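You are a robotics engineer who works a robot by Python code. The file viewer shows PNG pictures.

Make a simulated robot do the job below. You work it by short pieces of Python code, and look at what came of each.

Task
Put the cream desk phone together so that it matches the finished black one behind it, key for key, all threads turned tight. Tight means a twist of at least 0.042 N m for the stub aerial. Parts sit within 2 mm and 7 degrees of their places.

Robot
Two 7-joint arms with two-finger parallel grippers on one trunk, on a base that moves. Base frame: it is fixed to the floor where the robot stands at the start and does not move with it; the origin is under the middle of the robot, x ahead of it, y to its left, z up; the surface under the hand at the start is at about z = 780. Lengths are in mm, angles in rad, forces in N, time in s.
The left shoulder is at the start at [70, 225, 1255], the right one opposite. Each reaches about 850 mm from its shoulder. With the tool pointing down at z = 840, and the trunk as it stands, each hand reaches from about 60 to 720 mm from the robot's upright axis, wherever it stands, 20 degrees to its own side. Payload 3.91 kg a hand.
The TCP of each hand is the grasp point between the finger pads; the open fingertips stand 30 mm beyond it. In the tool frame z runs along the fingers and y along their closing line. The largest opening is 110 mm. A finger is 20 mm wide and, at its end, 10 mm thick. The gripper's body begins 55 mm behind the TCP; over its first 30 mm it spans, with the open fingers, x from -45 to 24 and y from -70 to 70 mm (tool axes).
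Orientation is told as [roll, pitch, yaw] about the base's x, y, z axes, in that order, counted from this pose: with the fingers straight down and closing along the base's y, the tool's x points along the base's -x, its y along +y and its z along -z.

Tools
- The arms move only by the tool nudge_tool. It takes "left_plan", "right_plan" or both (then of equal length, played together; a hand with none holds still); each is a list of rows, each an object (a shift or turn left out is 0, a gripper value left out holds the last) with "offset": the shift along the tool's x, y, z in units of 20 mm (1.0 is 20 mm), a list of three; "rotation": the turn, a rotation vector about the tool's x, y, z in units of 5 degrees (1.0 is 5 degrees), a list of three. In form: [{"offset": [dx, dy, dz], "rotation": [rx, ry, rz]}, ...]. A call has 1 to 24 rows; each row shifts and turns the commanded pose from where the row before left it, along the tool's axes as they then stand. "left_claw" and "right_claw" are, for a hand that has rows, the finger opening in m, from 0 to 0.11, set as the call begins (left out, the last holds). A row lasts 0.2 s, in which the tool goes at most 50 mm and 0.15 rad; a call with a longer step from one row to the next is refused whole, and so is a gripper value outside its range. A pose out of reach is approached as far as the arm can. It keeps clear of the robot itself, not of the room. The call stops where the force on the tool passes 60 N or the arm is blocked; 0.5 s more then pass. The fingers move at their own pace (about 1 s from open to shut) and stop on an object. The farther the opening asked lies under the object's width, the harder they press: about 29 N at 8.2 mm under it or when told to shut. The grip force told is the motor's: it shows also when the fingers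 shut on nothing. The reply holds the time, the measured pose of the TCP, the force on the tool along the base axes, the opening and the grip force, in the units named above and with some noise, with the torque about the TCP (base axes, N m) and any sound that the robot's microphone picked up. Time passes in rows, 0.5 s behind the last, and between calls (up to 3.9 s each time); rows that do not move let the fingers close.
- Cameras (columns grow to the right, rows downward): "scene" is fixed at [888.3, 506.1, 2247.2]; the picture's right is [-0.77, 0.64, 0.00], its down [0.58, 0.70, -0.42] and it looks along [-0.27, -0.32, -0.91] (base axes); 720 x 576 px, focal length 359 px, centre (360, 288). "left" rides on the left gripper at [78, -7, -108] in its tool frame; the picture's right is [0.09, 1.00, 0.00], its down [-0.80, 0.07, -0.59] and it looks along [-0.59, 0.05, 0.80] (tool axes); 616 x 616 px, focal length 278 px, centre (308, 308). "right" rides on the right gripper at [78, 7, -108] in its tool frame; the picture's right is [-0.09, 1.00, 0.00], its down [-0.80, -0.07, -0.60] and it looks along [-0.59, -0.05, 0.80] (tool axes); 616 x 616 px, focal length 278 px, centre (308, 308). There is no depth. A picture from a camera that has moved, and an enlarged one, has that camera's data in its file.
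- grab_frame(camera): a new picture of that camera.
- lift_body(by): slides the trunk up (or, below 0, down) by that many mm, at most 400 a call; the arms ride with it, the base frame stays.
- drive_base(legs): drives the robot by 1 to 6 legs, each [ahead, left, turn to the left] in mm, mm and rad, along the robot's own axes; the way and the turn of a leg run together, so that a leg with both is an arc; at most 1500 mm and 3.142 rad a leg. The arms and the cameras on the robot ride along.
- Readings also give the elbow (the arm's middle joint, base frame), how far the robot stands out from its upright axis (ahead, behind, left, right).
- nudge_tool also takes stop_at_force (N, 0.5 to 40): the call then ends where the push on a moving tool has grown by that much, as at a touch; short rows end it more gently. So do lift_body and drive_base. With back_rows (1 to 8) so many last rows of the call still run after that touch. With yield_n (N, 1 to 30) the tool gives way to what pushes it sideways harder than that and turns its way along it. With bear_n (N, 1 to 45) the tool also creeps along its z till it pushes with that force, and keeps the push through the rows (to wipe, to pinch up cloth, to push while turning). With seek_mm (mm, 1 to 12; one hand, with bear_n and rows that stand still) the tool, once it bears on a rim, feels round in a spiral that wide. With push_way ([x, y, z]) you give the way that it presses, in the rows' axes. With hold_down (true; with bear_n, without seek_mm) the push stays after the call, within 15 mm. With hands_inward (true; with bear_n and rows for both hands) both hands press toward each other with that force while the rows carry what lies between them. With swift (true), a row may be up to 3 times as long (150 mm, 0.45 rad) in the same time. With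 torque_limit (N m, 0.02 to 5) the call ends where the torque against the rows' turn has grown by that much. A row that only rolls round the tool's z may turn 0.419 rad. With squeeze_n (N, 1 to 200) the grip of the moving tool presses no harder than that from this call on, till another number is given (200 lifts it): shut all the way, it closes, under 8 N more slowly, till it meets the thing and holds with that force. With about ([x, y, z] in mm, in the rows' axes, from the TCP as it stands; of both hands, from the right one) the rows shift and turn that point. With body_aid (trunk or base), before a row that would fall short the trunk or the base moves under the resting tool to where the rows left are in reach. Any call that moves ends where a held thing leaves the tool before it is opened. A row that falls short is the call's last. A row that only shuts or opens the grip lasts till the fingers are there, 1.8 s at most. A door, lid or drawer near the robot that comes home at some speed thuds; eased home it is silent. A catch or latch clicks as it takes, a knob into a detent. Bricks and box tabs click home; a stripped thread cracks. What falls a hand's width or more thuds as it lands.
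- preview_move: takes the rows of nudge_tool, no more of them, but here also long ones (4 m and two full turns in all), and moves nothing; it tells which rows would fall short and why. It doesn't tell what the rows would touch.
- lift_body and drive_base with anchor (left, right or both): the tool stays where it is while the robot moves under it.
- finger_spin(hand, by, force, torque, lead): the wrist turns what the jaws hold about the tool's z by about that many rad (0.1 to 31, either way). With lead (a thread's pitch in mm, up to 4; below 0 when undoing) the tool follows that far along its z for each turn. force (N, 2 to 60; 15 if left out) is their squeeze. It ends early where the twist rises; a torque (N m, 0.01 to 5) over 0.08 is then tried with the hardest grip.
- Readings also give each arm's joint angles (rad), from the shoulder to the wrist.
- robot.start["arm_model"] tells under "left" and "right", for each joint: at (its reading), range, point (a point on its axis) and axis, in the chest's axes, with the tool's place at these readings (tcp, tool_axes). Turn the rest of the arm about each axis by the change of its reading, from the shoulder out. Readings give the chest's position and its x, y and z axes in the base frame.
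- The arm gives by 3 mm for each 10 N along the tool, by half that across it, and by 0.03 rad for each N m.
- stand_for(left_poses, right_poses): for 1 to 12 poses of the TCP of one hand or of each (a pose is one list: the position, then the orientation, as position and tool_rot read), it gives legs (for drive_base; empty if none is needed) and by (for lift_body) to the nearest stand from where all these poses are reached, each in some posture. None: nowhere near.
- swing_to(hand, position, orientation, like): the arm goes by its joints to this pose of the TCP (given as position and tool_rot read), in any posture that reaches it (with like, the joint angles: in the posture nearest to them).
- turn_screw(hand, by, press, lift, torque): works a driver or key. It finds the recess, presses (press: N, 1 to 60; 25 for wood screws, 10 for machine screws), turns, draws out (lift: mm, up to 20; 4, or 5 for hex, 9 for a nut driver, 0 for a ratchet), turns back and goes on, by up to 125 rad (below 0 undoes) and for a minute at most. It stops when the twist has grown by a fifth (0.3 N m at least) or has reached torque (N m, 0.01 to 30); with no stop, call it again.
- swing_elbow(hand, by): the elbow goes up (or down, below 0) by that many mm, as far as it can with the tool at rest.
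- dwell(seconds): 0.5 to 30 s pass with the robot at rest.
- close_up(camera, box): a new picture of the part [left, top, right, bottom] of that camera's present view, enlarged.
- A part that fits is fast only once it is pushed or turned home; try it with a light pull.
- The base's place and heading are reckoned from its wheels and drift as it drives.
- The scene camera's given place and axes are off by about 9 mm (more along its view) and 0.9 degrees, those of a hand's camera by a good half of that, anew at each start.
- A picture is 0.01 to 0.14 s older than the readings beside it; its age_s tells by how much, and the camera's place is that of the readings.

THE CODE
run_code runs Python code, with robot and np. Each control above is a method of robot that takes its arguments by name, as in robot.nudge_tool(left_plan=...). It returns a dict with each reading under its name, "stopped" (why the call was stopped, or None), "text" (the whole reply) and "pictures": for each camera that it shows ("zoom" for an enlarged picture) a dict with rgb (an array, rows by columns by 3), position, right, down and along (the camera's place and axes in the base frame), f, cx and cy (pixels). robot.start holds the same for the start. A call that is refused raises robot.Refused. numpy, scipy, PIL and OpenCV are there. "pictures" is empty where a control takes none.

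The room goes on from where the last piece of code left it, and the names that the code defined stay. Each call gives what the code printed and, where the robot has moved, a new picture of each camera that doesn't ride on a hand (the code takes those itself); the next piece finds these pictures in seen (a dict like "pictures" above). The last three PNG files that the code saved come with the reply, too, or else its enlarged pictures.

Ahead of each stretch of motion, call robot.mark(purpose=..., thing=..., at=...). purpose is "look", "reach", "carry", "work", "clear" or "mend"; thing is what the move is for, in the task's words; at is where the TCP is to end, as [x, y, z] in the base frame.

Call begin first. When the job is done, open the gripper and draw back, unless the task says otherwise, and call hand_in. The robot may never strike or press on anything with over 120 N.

Request:
begin()

```text
The code runs in /workdir/runs/start0.
t: 0.0
left_position: [495.6, 126.7, 1121.8]
left_tool_rot: [-0.001, 0.002, 0.001]
left_force: [-0.4, 0.5, 0.5]
left_torque: [-0.03, 0.0, -0.02]
left_width: 110.1
left_finger_force: 0.0
left_joint angles: [2.147, 0.492, -1.929, 1.662, -1.461, 0.49, 2.676]
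left_elbow: [302.5, 350.1, 1400.9]
right_position: [386.2, -219.5, 1108.7]
right_tool_rot: [-0.001, 0.004, 0.001]
right_force: [0.0, -0.1, -0.2]
right_torque: [-0.03, 0.03, -0.01]
right_width: 109.9
right_finger_force: 0.1
right_joint angles: [-0.372, 2.438, 0.588, 2.243, -1.035, 0.613, 2.841]
right_elbow: [170.7, -412.2, 1469.6]
trunk travel left (down, up): [-750.0, 190.0]
robot x, y, heading: [0.1, 0.7, -0.0]
stands out: [546.0, 265.0, 424.0, 489.0]
chest position: [5.2, -0.3, 1255.4]
chest axes: [[1.0, 0.0, -0.0038], [0.0, 1.0, 0.0004], [0.0038, -0.0004, 1.0]]
at 0 s; pictures: scene
```

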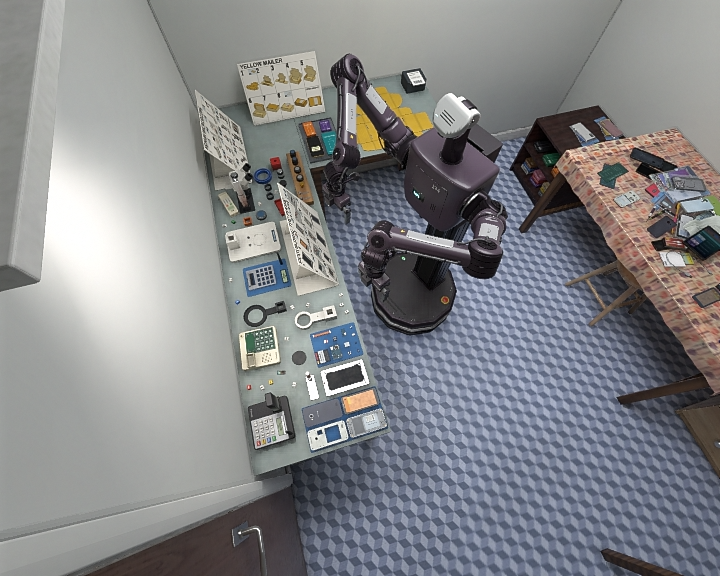

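```python
from PIL import Image
import json
def save(p,name):
    Image.fromarray(p['rgb']).save(name)
print(robot.start.keys())
print(robot.start['arm_model'])
r=robot.close_up(camera='scene',box=[220,280,400,460]); save(r['pictures']['zoom'],'z1.png')
print(r['text'])
r=robot.grab_frame(camera='left'); save(r['pictures']['left'],'l.png'); print({k:v for k,v in r['pictures']['left'].items() if k!='rgb'})
r=robot.grab_frame(camera='right'); save(r['pictures']['right'],'r.png'); print({k:v for k,v in r['pictures']['right'].items() if k!='rgb'})
```

```text
dict_keys(['stopped', 'text', 't', 'left_position', 'left_tool_rot', 'left_force', 'left_torque', 'left_width', 'left_finger_force', 'left_joint angles', 'left_elbow', 'right_position', 'right_tool_rot', 'right_force', 'right_torque', 'right_width', 'right_finger_force', 'right_joint angles', 'right_elbow', 'trunk travel left (down, up)', 'robot x, y, heading', 'stands out', 'chest position', 'chest axes', 'pictures', 'arm_model'])
{'left': {'at': [2.14641, 0.49253, -1.92807, 1.66086, -1.46136, 0.49026, 2.67524], 'range': [[-1.15192, 2.96706], [-0.40143, 2.56563], [-2.56563, 2.56563], [0.03491, 2.51327], [-1.46608, 1.46608], [-2.00713, 2.00713], [-3.00197, 3.00197]], 'point': [[65.2, 155.6, 0.4], [65.2, 225.6, 0.3], [131.6, 268.1, 43.7], [297.6, 351.0, 144.0], [454.0, 112.5, 127.1], [486.0, 128.3, 61.1], [486.3, 128.3, 6.1]], 'axis': [[0.0, -1.0, 0.0004], [-0.5475, 0.0004, 0.8368], [-0.7373, -0.4731, -0.4822], [0.3746, 0.3077, -0.8746], [-0.7849, -0.3969, -0.4758], [-0.4498, 0.8931, -0.0032], [-0.0065, 0.0003, 1.0]], 'slides': [False, False, False, False, False, False, False], 'tcp': [487.2, 128.3, -128.9], 'tool_axes': [[-1.0, -0.0002, -0.0065], [-0.0002, 1.0, -0.0003], [0.0065, -0.0003, -1.0]]}, 'right': {'at': [-0.37141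, 2.4384, 0.58887, 2.24292, -1.03446, 0.61191, 2.84122], 'range': [[-1.15192, 2.96706], [-0.40143, 2.56563], [-2.56563, 2.56563], [0.03491, 2.51327], [-1.46608, 1.46608], [-2.00713, 2.00713], [-3.00197, 3.00197]], 'point': [[65.2, -154.4, 0.5], [65.2, -224.4, 0.5], [89.9, -282.6, 64.6], [165.5, -409.9, 214.9], [334.3, -205.5, 108.2], [375.9, -218.3, 47.1], [376.3, -218.3, -7.9]], 'axis': [[0.0, -1.0, 0.0004], [-0.9332, 0.0002, 0.3594], [0.2741, -0.6464, 0.7121], [-0.325, 0.6346, 0.7012], [0.778, -0.2421, 0.5797], [0.296, 0.9552, 0.0016], [0.0067, -0.0004, -1.0]], 'slides': [False, False, False, False, False, False, False], 'tcp': [377.2, -218.4, -142.9], 'tool_axes': [[-1.0, 0.0002, -0.0067], [0.0002, 1.0, -0.0004], [0.0067, -0.0004, -1.0]]}}
3.20 times; it has an f, cx and cy of its own
{'position': array([ 418.8,  119.6, 1231.2]), 'right': array([-0.0868,  0.9962,  0.0018]), 'down': array([0.8015, 0.0688, 0.594 ]), 'along': array([ 0.5916,  0.0529, -0.8045]), 'f': 277.7, 'cx': 308.0, 'cy': 308.0, 'age_s': 0.125}
{'position': array([ 306.3, -212.5, 1216.9]), 'right': array([8.880e-02, 9.961e-01, 3.000e-04]), 'down': array([ 0.8017, -0.0716,  0.5934]), 'along': array([ 0.5911, -0.0524, -0.8049]), 'f': 277.7, 'cx': 308.0, 'cy': 308.0, 'age_s': 0.115}
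at 0 s; pictures: z1.png, l.png, r.png
```

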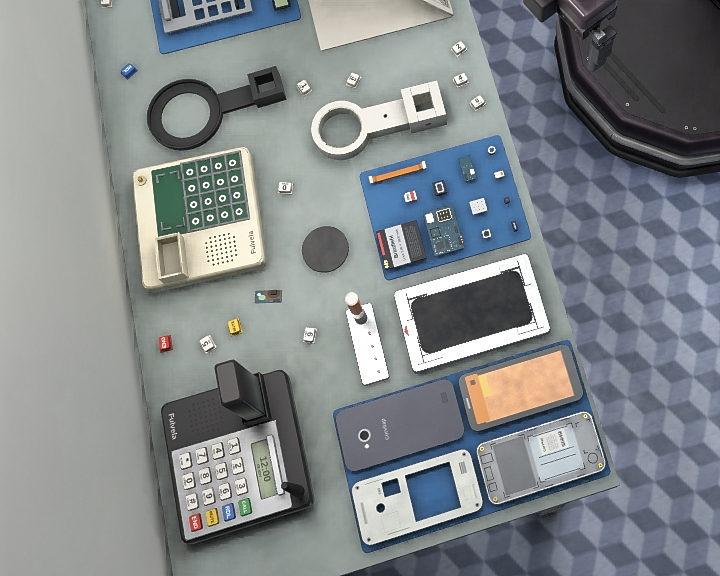

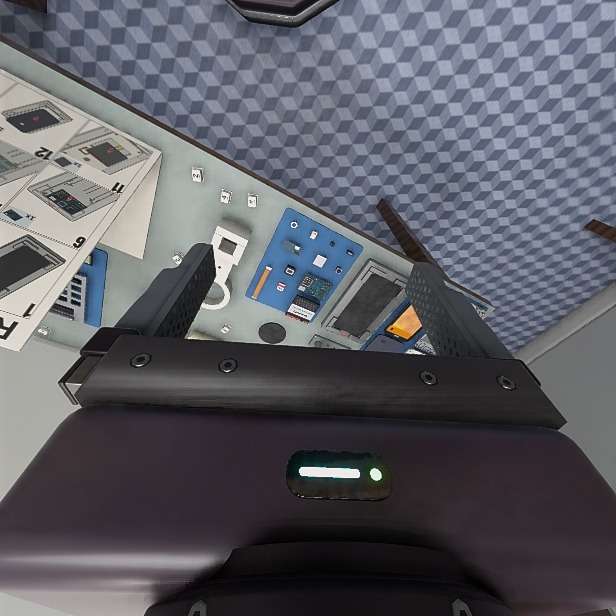

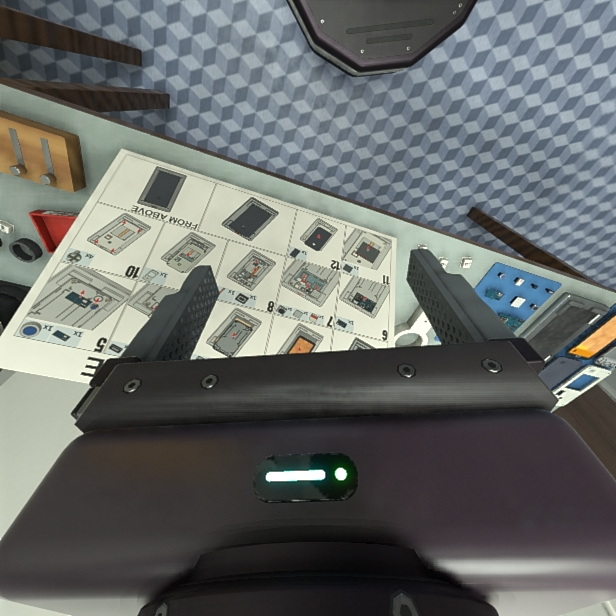

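```python
def zoom(cam,box,name):
    r=robot.close_up(camera=cam,box=box); p=r['pictures']['zoom']; save(p,name); return p
Z={}
Z['a']=zoom('scene',[210,200,350,320],'z1.png')
Z['b']=zoom('scene',[230,360,330,460],'z2.png')
Z['c']=zoom('scene',[225,285,355,385],'z3.png')
print({k:v for k,v in Z['a'].items() if k!='rgb'}, Z['a']['rgb'].shape)
print({k:v for k,v in robot.start['pictures']['scene'].items() if k!='rgb'})
```

```text
{'position': array([ 888.3,  506.1, 2247.2]), 'right': array([-0.7692,  0.639 ,  0.    ]), 'down': array([ 0.5799,  0.698 , -0.4202]), 'along': array([-0.2685, -0.3232, -0.9074]), 'f': 1723.5, 'cx': 744.0, 'cy': 422.4, 'age_s': 0.118} (576, 720, 3)
{'position': array([ 888.3,  506.1, 2247.2]), 'right': array([-0.7692,  0.639 ,  0.    ]), 'down': array([ 0.5799,  0.698 , -0.4202]), 'along': array([-0.2685, -0.3232, -0.9074]), 'f': 359.1, 'cx': 360.0, 'cy': 288.0, 'age_s': 0.118}
at 0 s; pictures: z1.png, z2.png, z3.png
```

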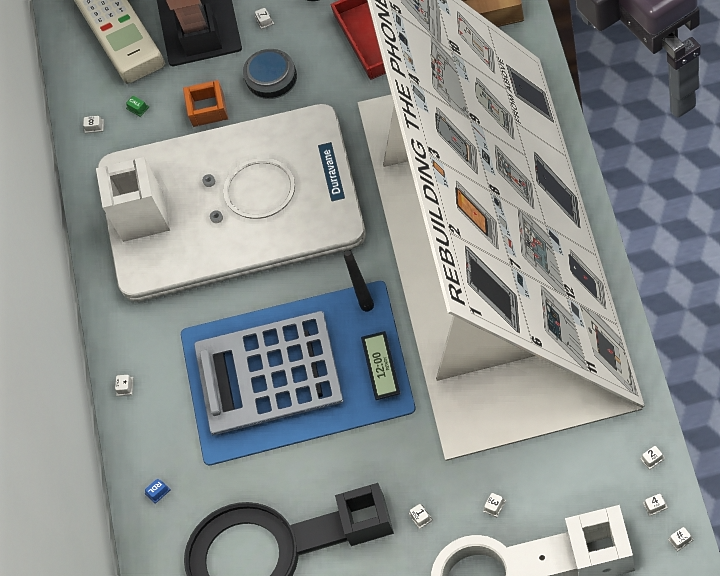

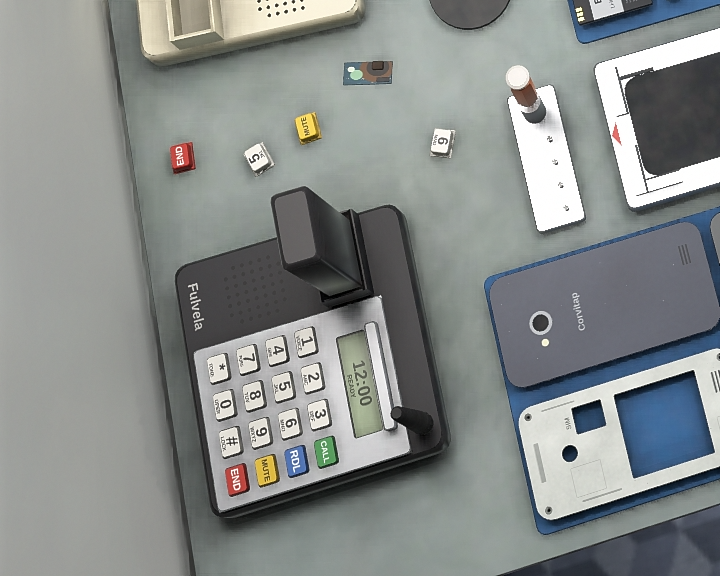

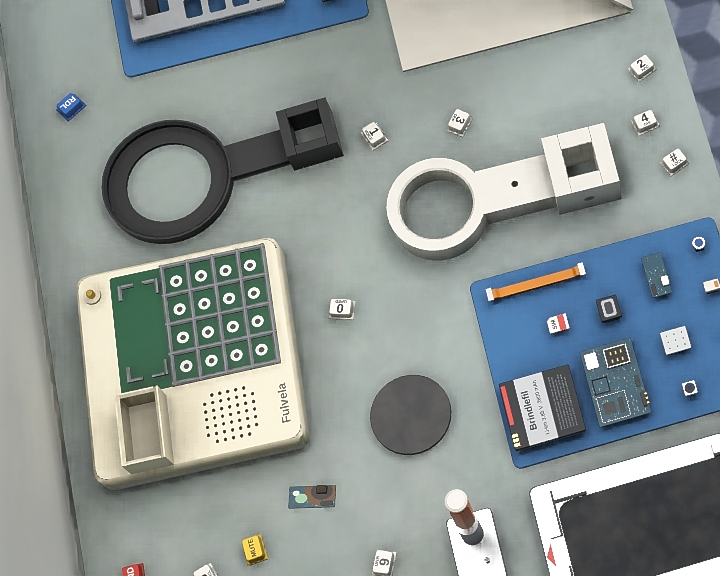

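```python
Z['d']=zoom('scene',[200,140,320,236],'z1.png')
Z['e']=zoom('scene',[240,385,310,455],'z2.png')
Z['f']=zoom('scene',[230,315,295,380],'z3.png')
```

```text
at 0 s; pictures: z1.png, z2.png, z3.png
```

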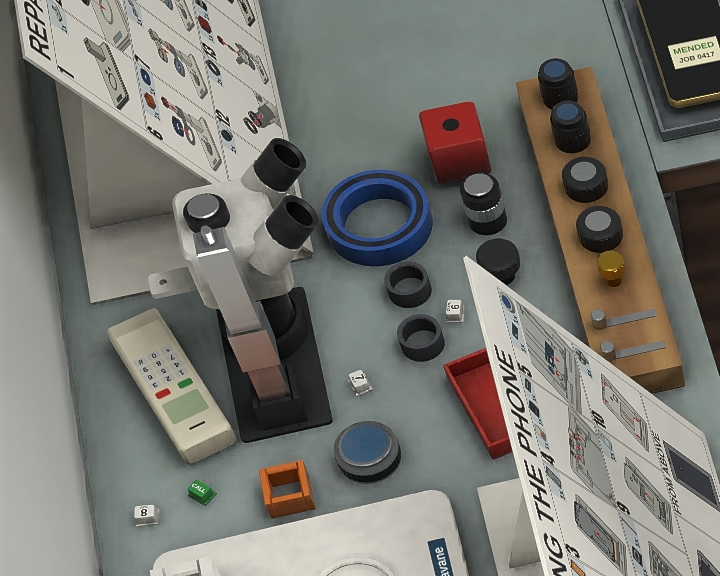

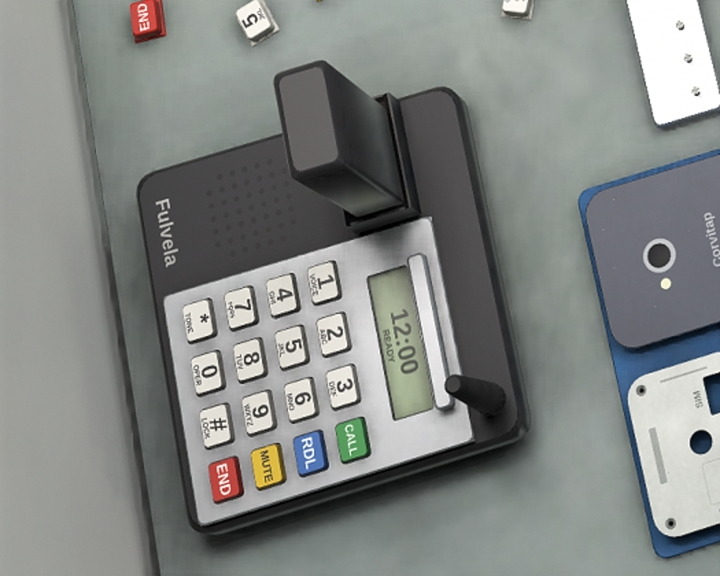

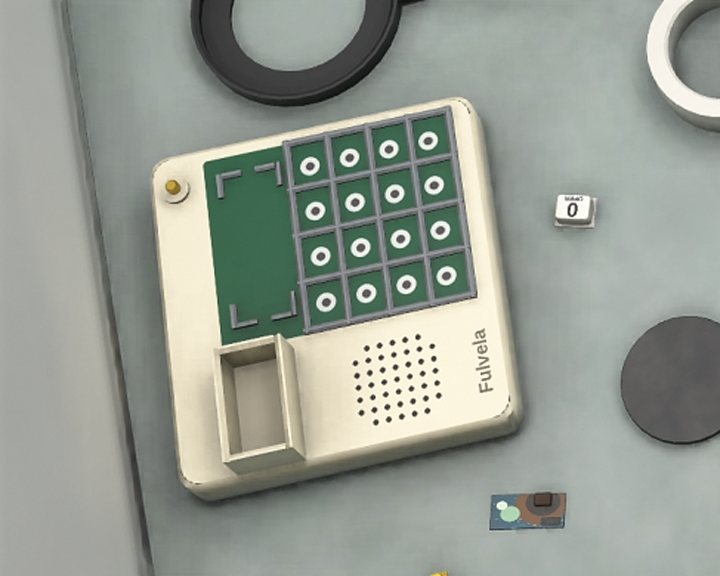

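```python
import cv2
def ray(p,u,v):
    d=np.array(p['along'])+ (u-p['cx'])/p['f']*np.array(p['right'])+(v-p['cy'])/p['f']*np.array(p['down'])
    return np.array(p['position'],float),d/np.linalg.norm(d)
def hit(p,u,v,z):
    o,d=ray(p,u,v); return o+d*(z-o[2])/d[2]
def proj(p,X):
    X=np.asarray(X,float)-np.array(p['position']); 
    zc=X@np.array(p['along']); return np.stack([p['cx']+p['f']*(X@np.array(p['right']))/zc,p['cy']+p['f']*(X@np.array(p['down']))/zc],-1)
pts={'END':('b',181,155),'5':('b',257,156),'MUTE':('b',306,126),'6':('b',441,141),'0':('c',340,307),'1':('c',373,133),'3':('c',458,120),'2':('c',641,65),'4':('c',645,120),'#':('c',674,159),'RDL':('c',69,104),'*':('a',123,383),'8':('a',92,122),'CALL':('a',136,104),'7':('a',263,16),'9':('d',454,309)}
for k,(z,u,v) in pts.items(): print(k,hit(Z[z],u,v,790).round(0))
for k,(z,u,v,h) in {'cream TL':('f',153,160,805),'cream TR':('f',468,97,805),'cream BR':('f',515,420,805),'cream BL':('f',185,490,805),'stud':('f',173,187,815),'plate':('a',270,370,790),'disp':('a',380,365,785),'aerial base':('a',367,305,785),'aerial tip':('a',349,253,785),'handset1':('d',132,318,800),'handset2':('d',210,448,800),'black':('e',330,330,805),'bench corner':('b',195,575,780)}.items(): print(k,hit(Z[z],u,v,h).round(0))
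S0=robot.start['pictures']['scene']
for uv in [(255,478),(388,432),(222,230),(325,215),(310,170),(200,110)]: print(uv,hit(S0,*uv,780).round(0))
# ortho map
def ortho(p,x0,x1,y0,y1,z,s):
    # image: up = +x, left=+y
    xs=np.arange(x1,x0,-1/s); ys=np.arange(y1,y0,-1/s)
    X,Y=np.meshgrid(xs,ys,indexing='ij'); P=np.stack([X,Y,np.full_like(X,z)],-1)
    uv=proj(p,P).astype(np.float32)
    return cv2.remap(p['rgb'],uv[...,0],uv[...,1],cv2.INTER_CUBIC)
big=zoom('scene',[170,80,470,500],'tmp.png')
im=ortho(big,0,1200,-1100,700,785,0.7)
for x in range(0,1200,100): cv2.line(im,(0,int((1200-x)*.7)),(im.shape[1],int((1200-x)*.7)),(255,255,0),1); cv2.putText(im,str(x),(2,int((1200-x)*.7)-2),0,0.4,(255,0,0))
for y in range(-1100,700,100): cv2.line(im,(int((700-y)*.7),0),(int((700-y)*.7),im.shape[0]),(255,255,0),1); cv2.putText(im,str(y),(int((700-y)*.7)+2,12),0,0.4,(255,0,0))
Image.fromarray(im).save('map.png')
```

```text
END [1072.   38.  790.]
5 [1032.   72.  790.]
MUTE [995.  77. 790.]
6 [929. 145. 790.]
0 [844. -31. 790.]
1 [ 743. -131.  790.]
3 [685. -97. 790.]
2 [544. -42. 790.]
4 [571.  -3. 790.]
# [574.  37. 790.]
RDL [ 914. -306.  790.]
* [ 881. -418.  790.]
8 [ 751. -693.  790.]
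CALL [ 705. -684.  790.]
7 [ 545. -695.  790.]
9 [ 441. -706.  790.]
cream TL [ 983. -171.  805.]
cream TR [ 851. -102.  805.]
cream BR [922.  41. 805.]
cream BL [1054.  -28.  805.]
stud [ 982. -149.  815.]
plate [ 767. -341.  790.]
disp [ 683. -282.  785.]
aerial base [ 656. -343.  785.]
aerial tip [ 636. -403.  785.]
handset1 [ 659. -863.  800.]
handset2 [ 678. -706.  800.]
black [1081.  217.  805.]
bench corner [1208.  264.  780.]
(255, 478) [1230.  323.  780.]
(388, 432) [757. 515. 780.]
(222, 230) [ 772. -685.  780.]
(325, 215) [ 332. -435.  780.]
(310, 170) [ 217. -717.  780.]
(200, 110) [  441. -1496.   780.]
at 0 s; pictures: tmp.png, map.png
```

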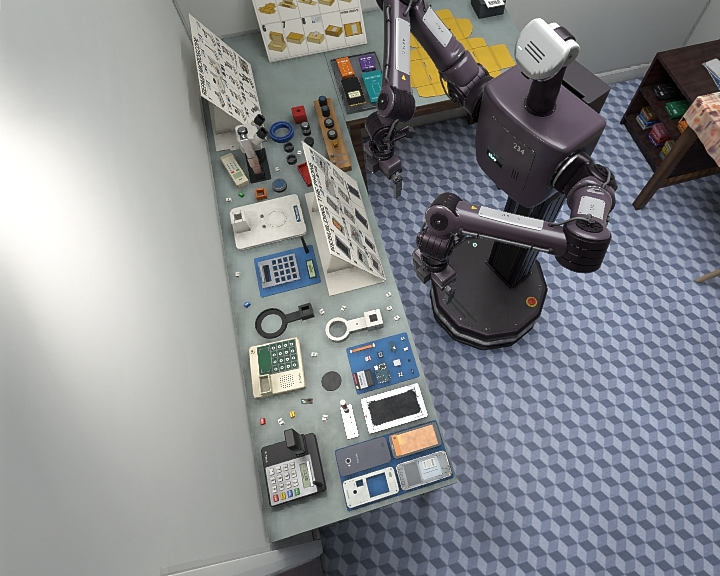

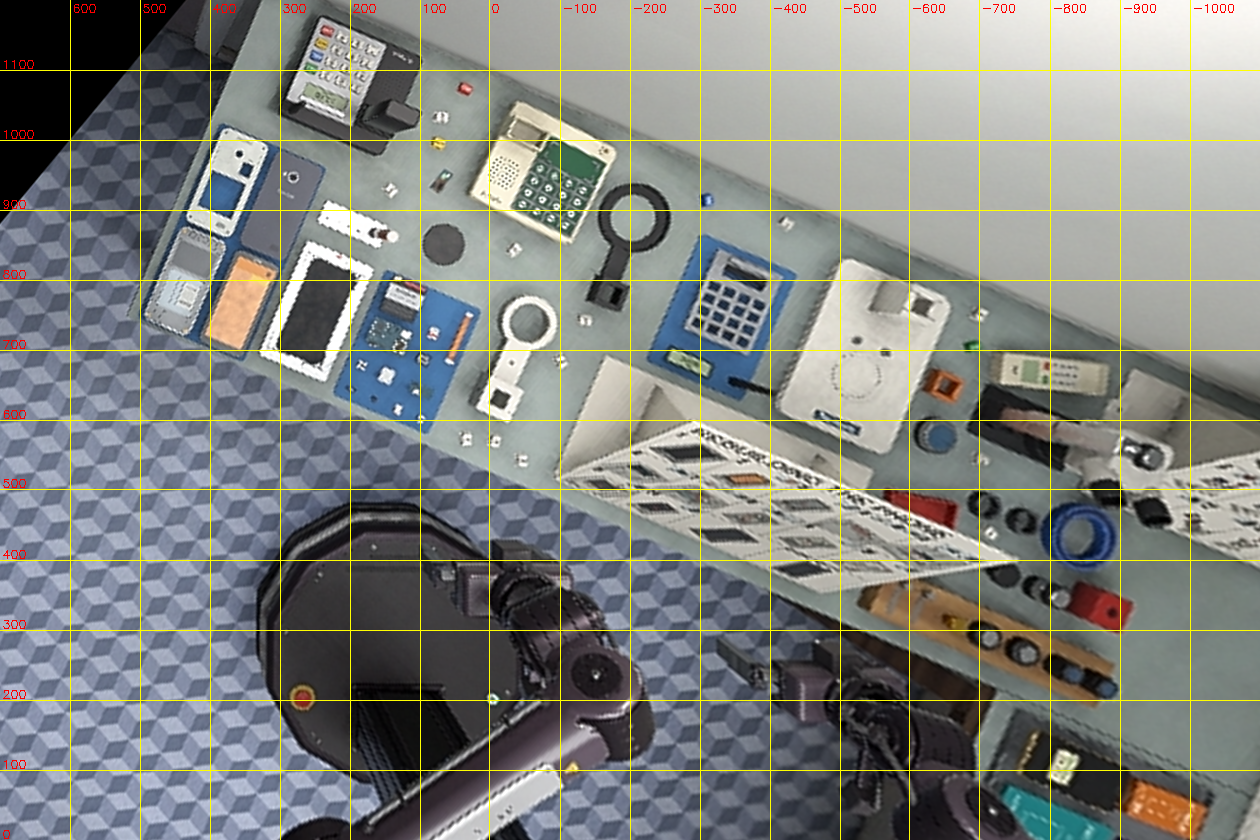

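```python
Z['g']=zoom('scene',[210,420,360,540],'z1.png')
Z['h']=zoom('scene',[260,165,410,305],'z2.png')
r=robot.grab_frame(camera='right'); R0=r['pictures']['right']
r=robot.grab_frame(camera='left'); L0=r['pictures']['left']
Z['i']=zoom('left',[130,130,370,370],'z3.png')
print(Z['i']['rgb'].shape)
```

```text
(616, 616, 3)
at 0 s; pictures: z1.png, z2.png, z3.png
```

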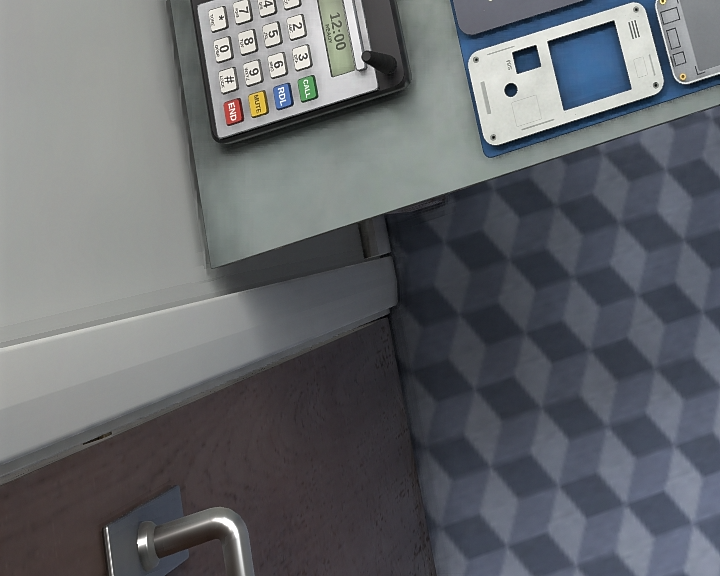

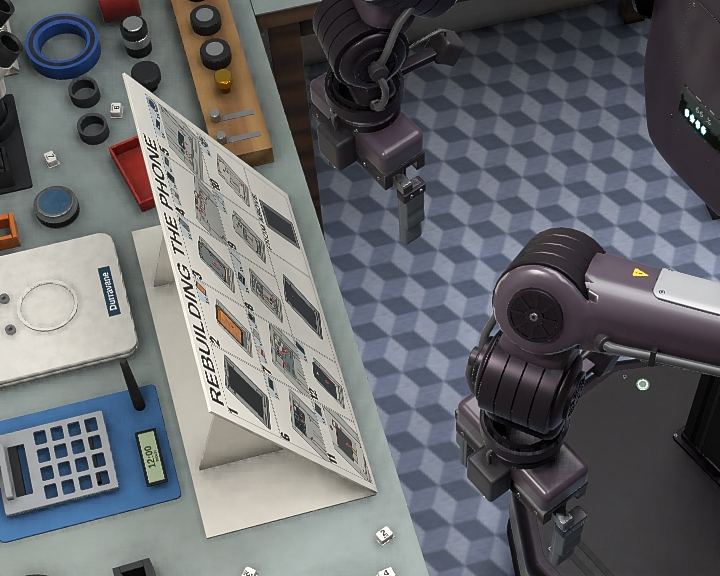

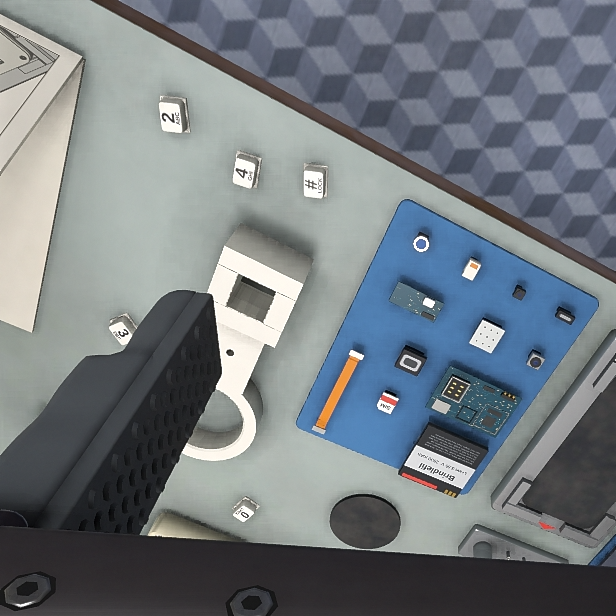

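```python
def tri(obs):
    A=np.zeros((3,3));b=np.zeros(3);rs=[]
    for p,u,v in obs:
        o,d=ray(p,u,v); M=np.eye(3)-np.outer(d,d); A+=M; b+=M@o; rs.append((o,M))
    X=np.linalg.solve(A,b); return X,[round(float(np.linalg.norm(M@(X-o))),1) for o,M in rs]
th=np.radians(-24.1); EA=np.array([np.cos(th),np.sin(th),0]); EB=np.array([-np.sin(th),np.cos(th),0])
def ab(X): X=np.asarray(X); return np.array([X@EA,X@EB,X[2]]).round(0)
for n,o in {'2':[(Z['i'],172,114),(Z['c'],641,65)],'4':[(Z['i'],246,169),(Z['c'],645,120)],'#':[(Z['i'],315,180),(Z['c'],674,159)],'0':[(Z['i'],245,509),(Z['c'],340,307)],
  'card top L':[(L0,20,351),(Z['h'],211,411)],'card bot L':[(L0,162,151),(Z['h'],376,491),(R0,397,237)],'card foot':[(L0,143,259),(Z['h'],207,536)],'card bot R':[(R0,121,149),(Z['h'],288,193)],'disc':[(Z['i'],365,521),(Z['c'],411,413)]}.items():
    X,e=tri(o); print(n,X.round(0),ab(X),e)
print('card top R',ab(hit(Z['h'],124,73,1060)),ab(hit(Z['h'],211,411,1060)))
print('bench back corner',ab(hit(Z['g'],210,267,780)),ab(hit(Z['g'],172,10,780)))
print('wall floor',ab(hit(Z['g'],388,230,0)),ab(hit(Z['g'],398,300,0)),ab(hit(Z['g'],432,570,0)), 'skirting top',ab(hit(Z['g'],362,230,80)))
print('edge L0',[ab(hit(L0,u,v,780)) for u,v in [(0,40),(200,160),(410,265)]])
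print('edge R0',[ab(hit(R0,u,v,780)) for u,v in [(0,78),(250,175),(560,280)]])
print('leg L0',ab(hit(L0,380,203,0)),ab(hit(L0,25,10,0)),'legs R0',ab(hit(R0,472,213,0)),ab(hit(R0,168,100,0)),ab(hit(R0,140,57,0)))
```

```text
2 [530. -59. 731.] [508. 162. 731.] [5.0, 5.0]
4 [559. -14. 738.] [516. 215. 738.] [6.5, 6.5]
# [562.  31. 743.] [500. 257. 743.] [8.2, 8.2]
0 [843. -36. 756.] [784. 311. 756.] [6.8, 6.8]
card top L [ 647. -154. 1029.] [ 653.  123. 1029.] [0.2, 0.2]
card bot L [502. -87. 770.] [494. 125. 770.] [8.9, 14.0, 8.3]
card foot [ 687. -178.  746.] [700. 118. 746.] [3.5, 3.5]
card bot R [ 336. -497.  743.] [ 510. -316.  743.] [1.7, 1.7]
disc [848.  68. 758.] [746. 408. 758.] [8.0, 8.0]
card top R [ 659. -269. 1060.] [ 652.  141. 1060.]
bench back corner [994. 789. 780.] [996. 599. 780.]
wall floor [996. 787.   0.] [999. 861.   0.] [1013. 1125.    0.] skirting top [1010.  781.   80.]
edge L0 [array([457., -65., 780.]), array([467., 176., 780.]), array([450., 557., 780.])]
edge R0 [array([ 465., -430.,  780.]), array([ 472., -121.,  780.]), array([462., 449., 780.])]
leg L0 [485. 722.   0.] [ 554. -589.    0.] legs R0 [497. 731.   0.] [ 517. -536.    0.] [ 430. -627.    0.]
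at 0 s; pictures: none, as the robot has not moved
```

```python
for uv in [(310,166),(428,141),(326,302),(447,275)]: print(uv,hit(Z['f'],*uv,805).round(1),ab(hit(Z['f'],*uv,805)))
Z['j']=zoom('left',[180,160,280,260],'z1.png')
Z['k']=zoom('scene',[238,245,298,305],'z2.png')
Z['l']=zoom('left',[20,250,120,350],'z3.png')
r=robot.preview_move(left_plan=[{'offset':[-5,0,0],'rotation':[0,0,0]},{'offset':[-20,0,0],'rotation':[0,0,0]}]); print(r)
```

```text
(310, 166) [ 927.8 -121.   805. ] [896. 268. 805.]
(428, 141) [878.1 -95.8 805. ] [841. 271. 805.]
(326, 302) [957.9 -60.8 805. ] [899. 336. 805.]
(447, 275) [907.6 -35.7 805. ] [843. 338. 805.]
{'stopped': None, 'text': 'left hand would fall short: row 2 (row 2: joint 3 at its end (1 is at the shoulder); short by 342.0 mm and 0.0 rad; no clear posture reaches the last pose from here; it does with the base 450.0 mm ahead and 0.0 to the left; with body_aid the robot looks for a place from which the rows are in reach)', 'left hand would fall short': 'row 2 (row 2: joint 3 at its end (1 is at the shoulder); short by 342.0 mm and 0.0 rad; no clear posture reaches the last pose from here; it does with the base 450.0 mm ahead and 0.0 to the left; with body_aid the robot looks for a place from which the rows are in reach)', 'pictures': {}}
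at 0 s; pictures: scene, z1.png, z2.png, z3.png
```

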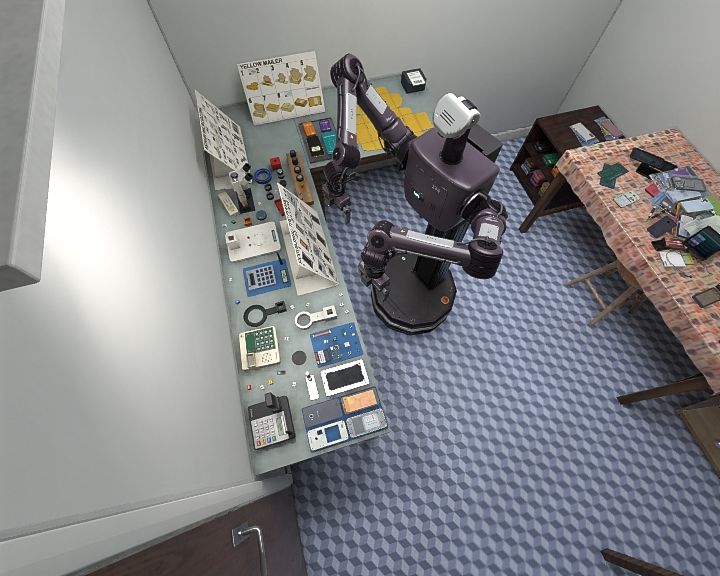

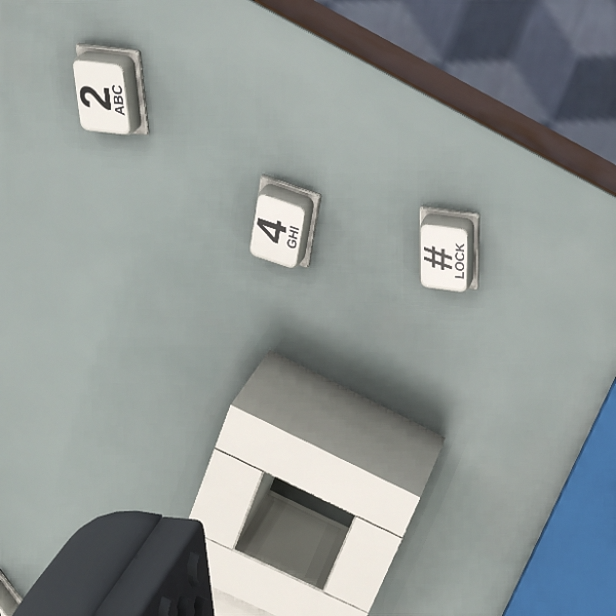

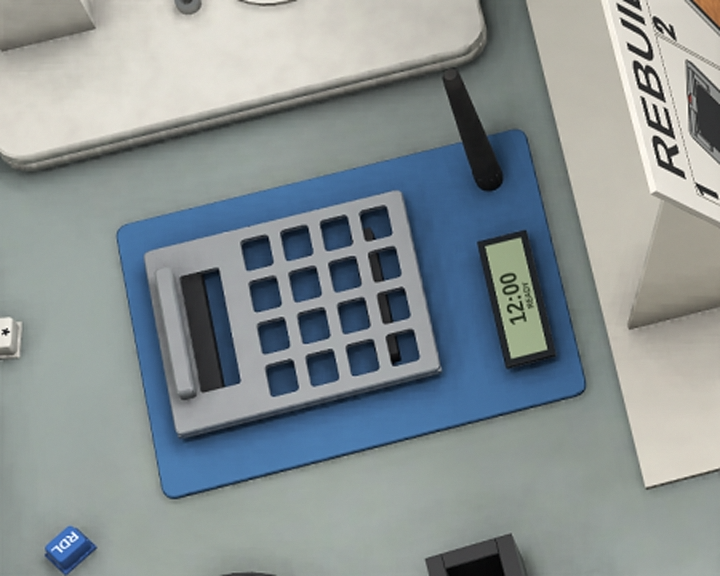

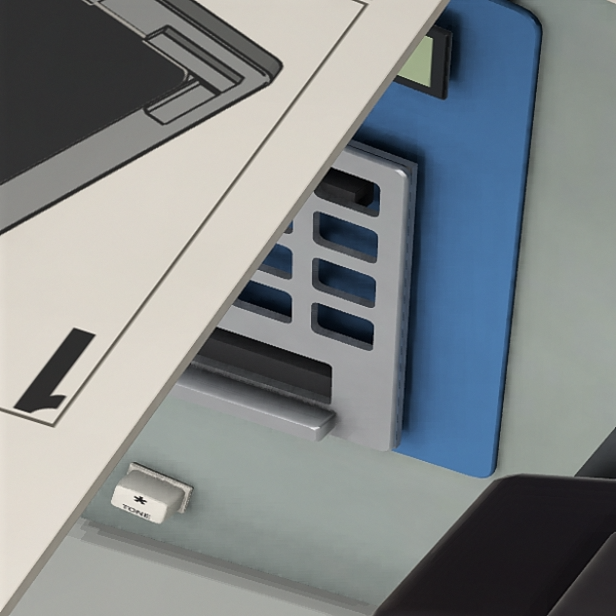

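```python
from scipy.spatial.transform import Rotation as Rot, Slerp
from scipy.optimize import least_squares
AM=robot.start['arm_model']
RD=np.diag([-1.,1,-1])
def Rof(rpy): return Rot.from_euler('xyz',rpy).as_matrix()@RD
def rpyof(R): return Rot.from_matrix(R@RD).as_euler('xyz')
def rv(v):
    v=np.asarray(v,float); t=np.linalg.norm(v)
    if t<1e-12: return np.eye(3)
    k=v/t; K=np.array([[0,-k[2],k[1]],[k[2],0,-k[0]],[-k[1],k[0],0]]); return np.eye(3)+np.sin(t)*K+(1-np.cos(t))*K@K
MD={}
for h in ('left','right'):
    m=AM[h]; ax=np.array(m['axis']); ax/=np.linalg.norm(ax,axis=1)[:,None]
    MD[h]=dict(at=np.array(m['at']),rng=np.array(m['range']),pt=np.array(m['point']),ax=ax,tcp=np.array(m['tcp']),R=Rot.from_matrix(np.array(m['tool_axes']).T).as_matrix())
def fk(h,q):
    m=MD[h]; R=np.eye(3); t=np.zeros(3); P=[];A=[]
    for i in range(7):
        P.append(R@m['pt'][i]+t); A.append(R@m['ax'][i])
        Ri=rv(m['ax'][i]*(q[i]-m['at'][i])); t=t+R@(m['pt'][i]-Ri@m['pt'][i]); R=R@Ri
    return R@m['tcp']+t,R@m['R'],np.array(P),np.array(A)
for h in MD:
    p,R,P,A=fk(h,np.zeros(7)); print(h,p.round(0),R.round(2),P.round(0),A.round(2),sep='\n')
Z['m']=zoom('scene',[315,160,375,220],'z1.png')
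Z['n']=zoom('scene',[345,245,405,305],'z2.png')
Z['o']=zoom('scene',[360,90,540,340],'z3.png')
```

```text
left
[  68.  225. -850.]
[[-1. -0.  0.]
 [-0.  1. -0.]
 [-0. -0. -1.]]
[[  65.  156.    0.]
 [  65.  226.    0.]
 [  65.  225.  -90.]
 [  86.  225. -299.]
 [  67.  225. -585.]
 [  67.  225. -660.]
 [  68.  225. -715.]]
[[ 0. -1.  0.]
 [ 1.  0.  0.]
 [-0.  0.  1.]
 [ 0. -1.  0.]
 [ 1.  0.  0.]
 [ 0. -1.  0.]
 [-0.  0.  1.]]
right
[  68. -225. -850.]
[[-1.  0.  0.]
 [ 0.  1. -0.]
 [-0. -0. -1.]]
[[  65. -154.    0.]
 [  65. -224.    1.]
 [  66. -224.  -90.]
 [  86. -225. -299.]
 [  67. -225. -585.]
 [  68. -225. -660.]
 [  68. -225. -715.]]
[[ 0. -1.  0.]
 [-1.  0. -0.]
 [ 0. -0. -1.]
 [-0. -1.  0.]
 [-1.  0. -0.]
 [-0. -1.  0.]
 [ 0. -0. -1.]]
at 0 s; pictures: z1.png, z2.png, z3.png
```

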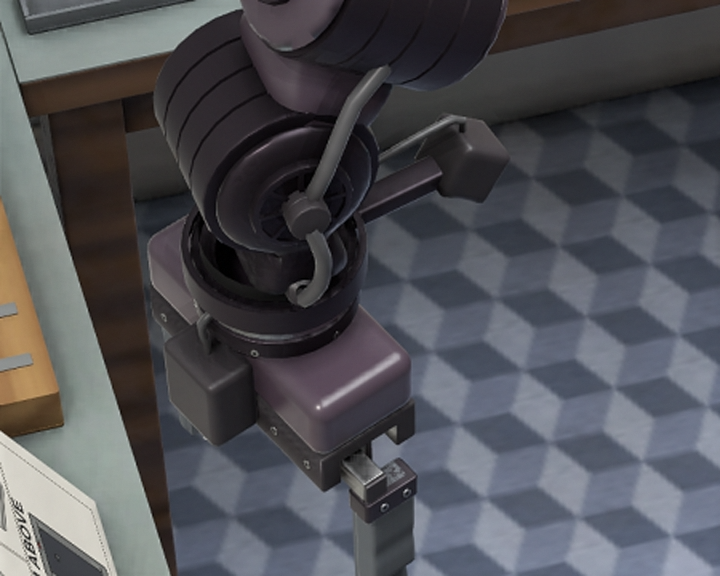

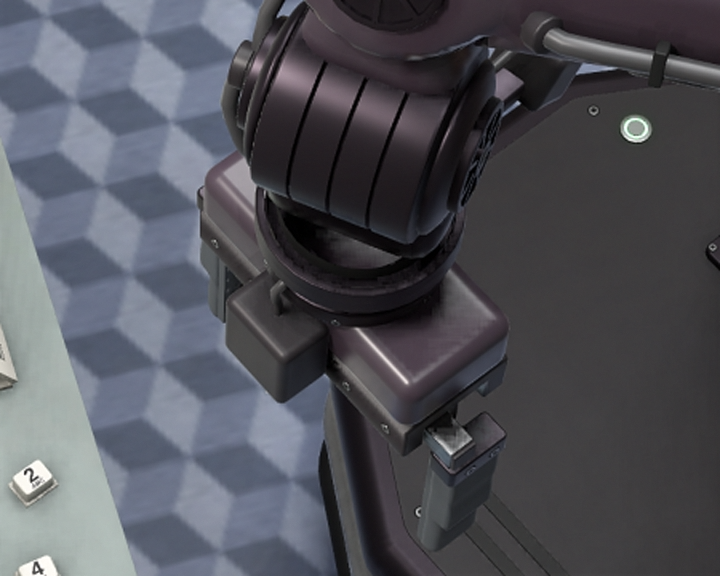

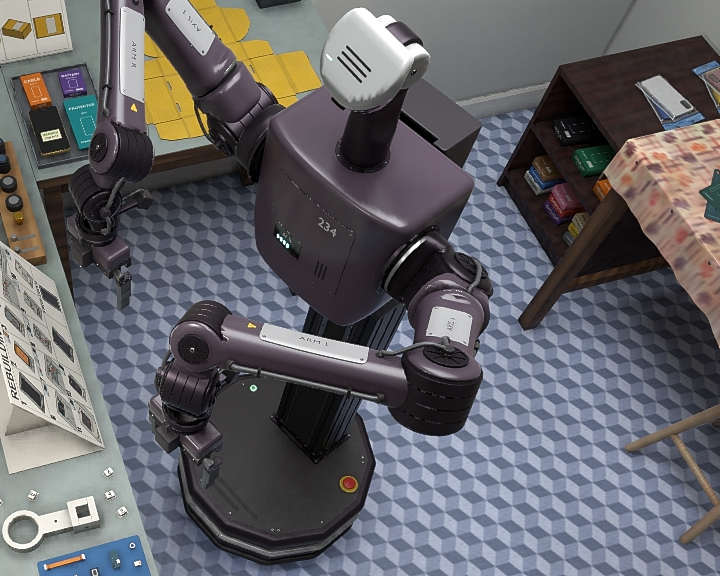

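```python
st=robot.start
def toolcam(p,pos,rot):
    R=Rof(rot); return dict(position=R.T@(np.array(p['position'])-np.array(pos)),right=R.T@p['right'],down=R.T@p['down'],along=R.T@p['along'])
r=robot.grab_frame(camera='left'); print(r.keys()); print(r['text'])
print(toolcam(L0,st['left_position'],st['left_tool_rot'])); print(toolcam(R0,st['right_position'],st['right_tool_rot']))
def zoomov(cam,box,name,pts):
    p=robot.close_up(camera=cam,box=box)['pictures']['zoom']; im=p['rgb'].copy()
    im=(255*(im/255.)**0.6).astype(np.uint8)
    for X in pts:
        u,v=proj(p,X); cv2.circle(im,(int(round(u)),int(round(v))),3,(255,0,0),-1)
    Image.fromarray(im).save(name); return p
R=Rof(st['left_tool_rot']); P=np.array(st['left_position'])
pts=[P+R@np.array([x,y,z]) for x in(-10,10) for y in(-65,-55,55,65) for z in (30,0)]
a=zoomov('left',[125,230,235,340],'z1.png',pts); b=zoomov('left',[395,250,505,360],'z2.png',pts)
```

```text
dict_keys(['stopped', 'text', 'taken', 'pictures'])
taken
{'position': array([  77.02570784,   -7.1324391 , -109.23908936]), 'right': array([ 0.08580719,  0.99628418, -0.00262467]), 'down': array([-0.8003788 ,  0.06740283, -0.59566965]), 'along': array([-0.59326042,  0.05311166,  0.80326238])}
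{'position': array([  80.32511975,    6.9720134 , -107.88658937]), 'right': array([-0.08979414,  0.99600954, -0.00165519]), 'down': array([-0.79924799, -0.07299823, -0.59652906]), 'along': array([-0.59426217, -0.05218852,  0.80258197])}
at 0 s; pictures: z1.png, z2.png
```

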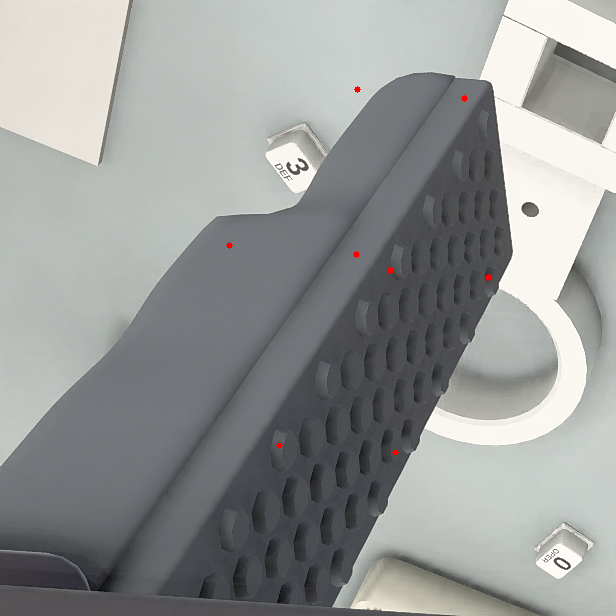

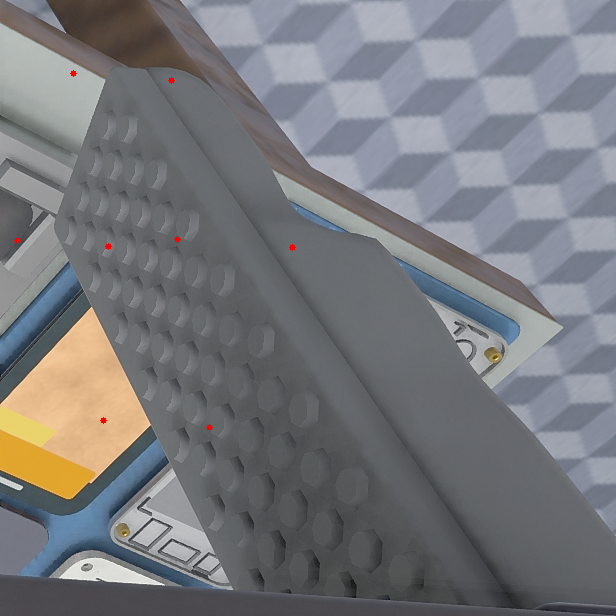

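```python
for i in range(3):
    for h in('left','right'):
        p=robot.grab_frame(camera=h)['pictures'][h]; print(h,p['position'],p['along'],p['right'])
for i in range(3):
    r=robot.dwell(seconds=0.5); print(r['left_position'],r['left_tool_rot'],r['right_position'],r['right_tool_rot'],r['left_joint angles'],r['left_force'],r['left_torque'])
    p=robot.grab_frame(camera='left')['pictures']['left']; print('   cam',p['position'],p['along'],p['right'])
print(r['text'])
```

```text
left [ 418.8  119.6 1231.2] [ 0.5916  0.0529 -0.8045] [-0.0868  0.9962  0.0018]
right [ 306.3 -212.5 1216.9] [ 0.5911 -0.0524 -0.8049] [8.880e-02 9.961e-01 3.000e-04]
left [ 418.8  119.6 1231.2] [ 0.5916  0.0529 -0.8045] [-0.0868  0.9962  0.0018]
right [ 306.3 -212.5 1216.9] [ 0.5911 -0.0524 -0.8049] [8.880e-02 9.961e-01 3.000e-04]
left [ 418.8  119.6 1231.2] [ 0.5916  0.0529 -0.8045] [-0.0868  0.9962  0.0018]
right [ 306.3 -212.5 1216.9] [ 0.5911 -0.0524 -0.8049] [8.880e-02 9.961e-01 3.000e-04]
[495.6, 126.7, 1121.8] [0.001, 0.002, 0.001] [386.0, -220.4, 1109.5] [0.001, 0.004, 0.001] [2.147, 0.492, -1.929, 1.66, -1.463, 0.49, 2.674] [0.2, -0.5, 0.4] [-0.02, -0.02, -0.02]
   cam [ 418.9  119.6 1231.3] [ 0.5907  0.0536 -0.8051] [-0.0868  0.9962  0.0028]
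[495.4, 126.7, 1121.7] [0.001, 0.002, 0.001] [385.8, -220.4, 1109.4] [0.001, 0.004, 0.001] [2.147, 0.492, -1.929, 1.662, -1.463, 0.49, 2.676] [-0.6, -0.2, -0.3] [0.0, 0.04, 0.03]
   cam [ 418.7  119.6 1231.1] [ 0.5908  0.0532 -0.805 ] [-0.0867  0.9962  0.0023]
[495.3, 126.7, 1121.6] [0.001, 0.002, 0.001] [385.8, -220.4, 1109.4] [-0.001, 0.004, 0.001] [2.147, 0.492, -1.929, 1.662, -1.463, 0.49, 2.676] [-0.5, -1.4, -0.1] [0.0, 0.02, 0.01]
   cam [ 418.7  119.6 1231.1] [ 0.5908  0.0533 -0.8051] [-0.0868  0.9962  0.0024]
t: 1.5
left_position: [495.3, 126.7, 1121.6]
left_tool_rot: [0.001, 0.002, 0.001]
left_force: [-0.5, -1.4, -0.1]
left_mean force: [0.14, 0.07, 0.18]
left_torque: [0.0, 0.02, 0.01]
left_width: 110.1
left_finger_force: 0.1
left_joint angles: [2.147, 0.492, -1.929, 1.662, -1.463, 0.49, 2.676]
left_elbow: [302.5, 350.1, 1400.9]
right_position: [385.8, -220.4, 1109.4]
right_tool_rot: [-0.001, 0.004, 0.001]
right_force: [0.3, -0.1, 0.1]
right_mean force: [-0.04, 0.0, 0.23]
right_torque: [0.03, -0.01, 0.0]
right_width: 109.9
right_finger_force: 0.2
right_joint angles: [-0.372, 2.44, 0.59, 2.239, -1.035, 0.614, 2.84]
right_elbow: [170.6, -409.7, 1468.3]
trunk travel left (down, up): [-750.0, 190.0]
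robot x, y, heading: [0.1, 0.7, -0.0]
stands out: [546.0, 265.0, 424.0, 488.0]
chest position: [5.2, -0.3, 1255.4]
chest axes: [[1.0, 0.0, -0.0038], [0.0, 1.0, 0.0004], [0.0038, -0.0004, 1.0]]
at 2 s; pictures: scene
```

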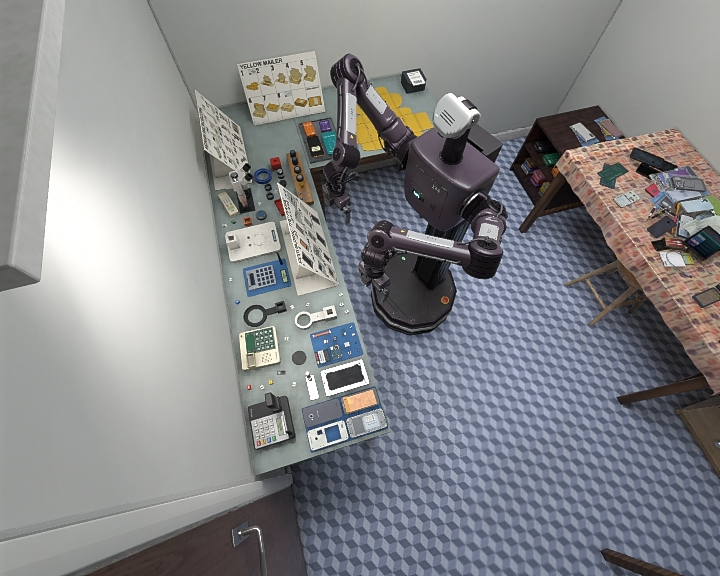

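```python
def W(a,b,z): return a*EA+b*EB+np.array([0,0,z])
def orthoab(p,a,b,z,half,s,interp=cv2.INTER_CUBIC):
    t=np.arange(half,-half,-1/s); A,B=np.meshgrid(a+t,b+t,indexing='ij')
    P=A[...,None]*EA+B[...,None]*EB+np.array([0,0,z]); uv=proj(p,P).astype(np.float32)
    return cv2.remap(p['rgb'],uv[...,0],uv[...,1],interp)
KP={}
pts={'END':('b',181,155),'5':('b',257,156),'MUTE':('b',306,126),'6':('b',441,141),'0':('c',340,307),'1':('c',373,133),'3':('c',458,120),'2':('c',641,65),'4':('c',645,120),'#':('c',674,159),'RDL':('c',69,104),'*':('a',123,383),'8':('a',92,122),'CALL':('a',136,104),'7':('a',263,16),'9':('d',454,309)}
tiles=[]
for k,(z,u,v) in pts.items():
    X=hit(Z[z],u,v,792); KP[k]=np.array([X@EA,X@EB]); u0,v0=proj(S0,X)
    p=robot.close_up(camera='scene',box=[int(u0-30),int(v0-24),int(u0+30),int(v0+24)])['pictures']['zoom']
    t=orthoab(p,*KP[k],792,20,7); cv2.putText(t,f"{k} {KP[k][0]:.0f},{KP[k][1]:.0f}",(3,15),0,0.55,(255,0,0),2); tiles.append(t)
im=np.vstack([np.hstack(tiles[i*4:i*4+4]) for i in range(4)]); Image.fromarray(im).save('keys.png')
p=robot.close_up(camera='scene',box=[190,130,370,290])['pictures']['zoom']
Image.fromarray(orthoab(p,800,-380,792,260,2)).save('far.png')
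p=robot.close_up(camera='scene',box=[220,280,370,420])['pictures']['zoom']
Image.fromarray(orthoab(p,800,330,792,260,2)).save('near.png')
```

```text
at 2 s; pictures: keys.png, far.png, near.png
```

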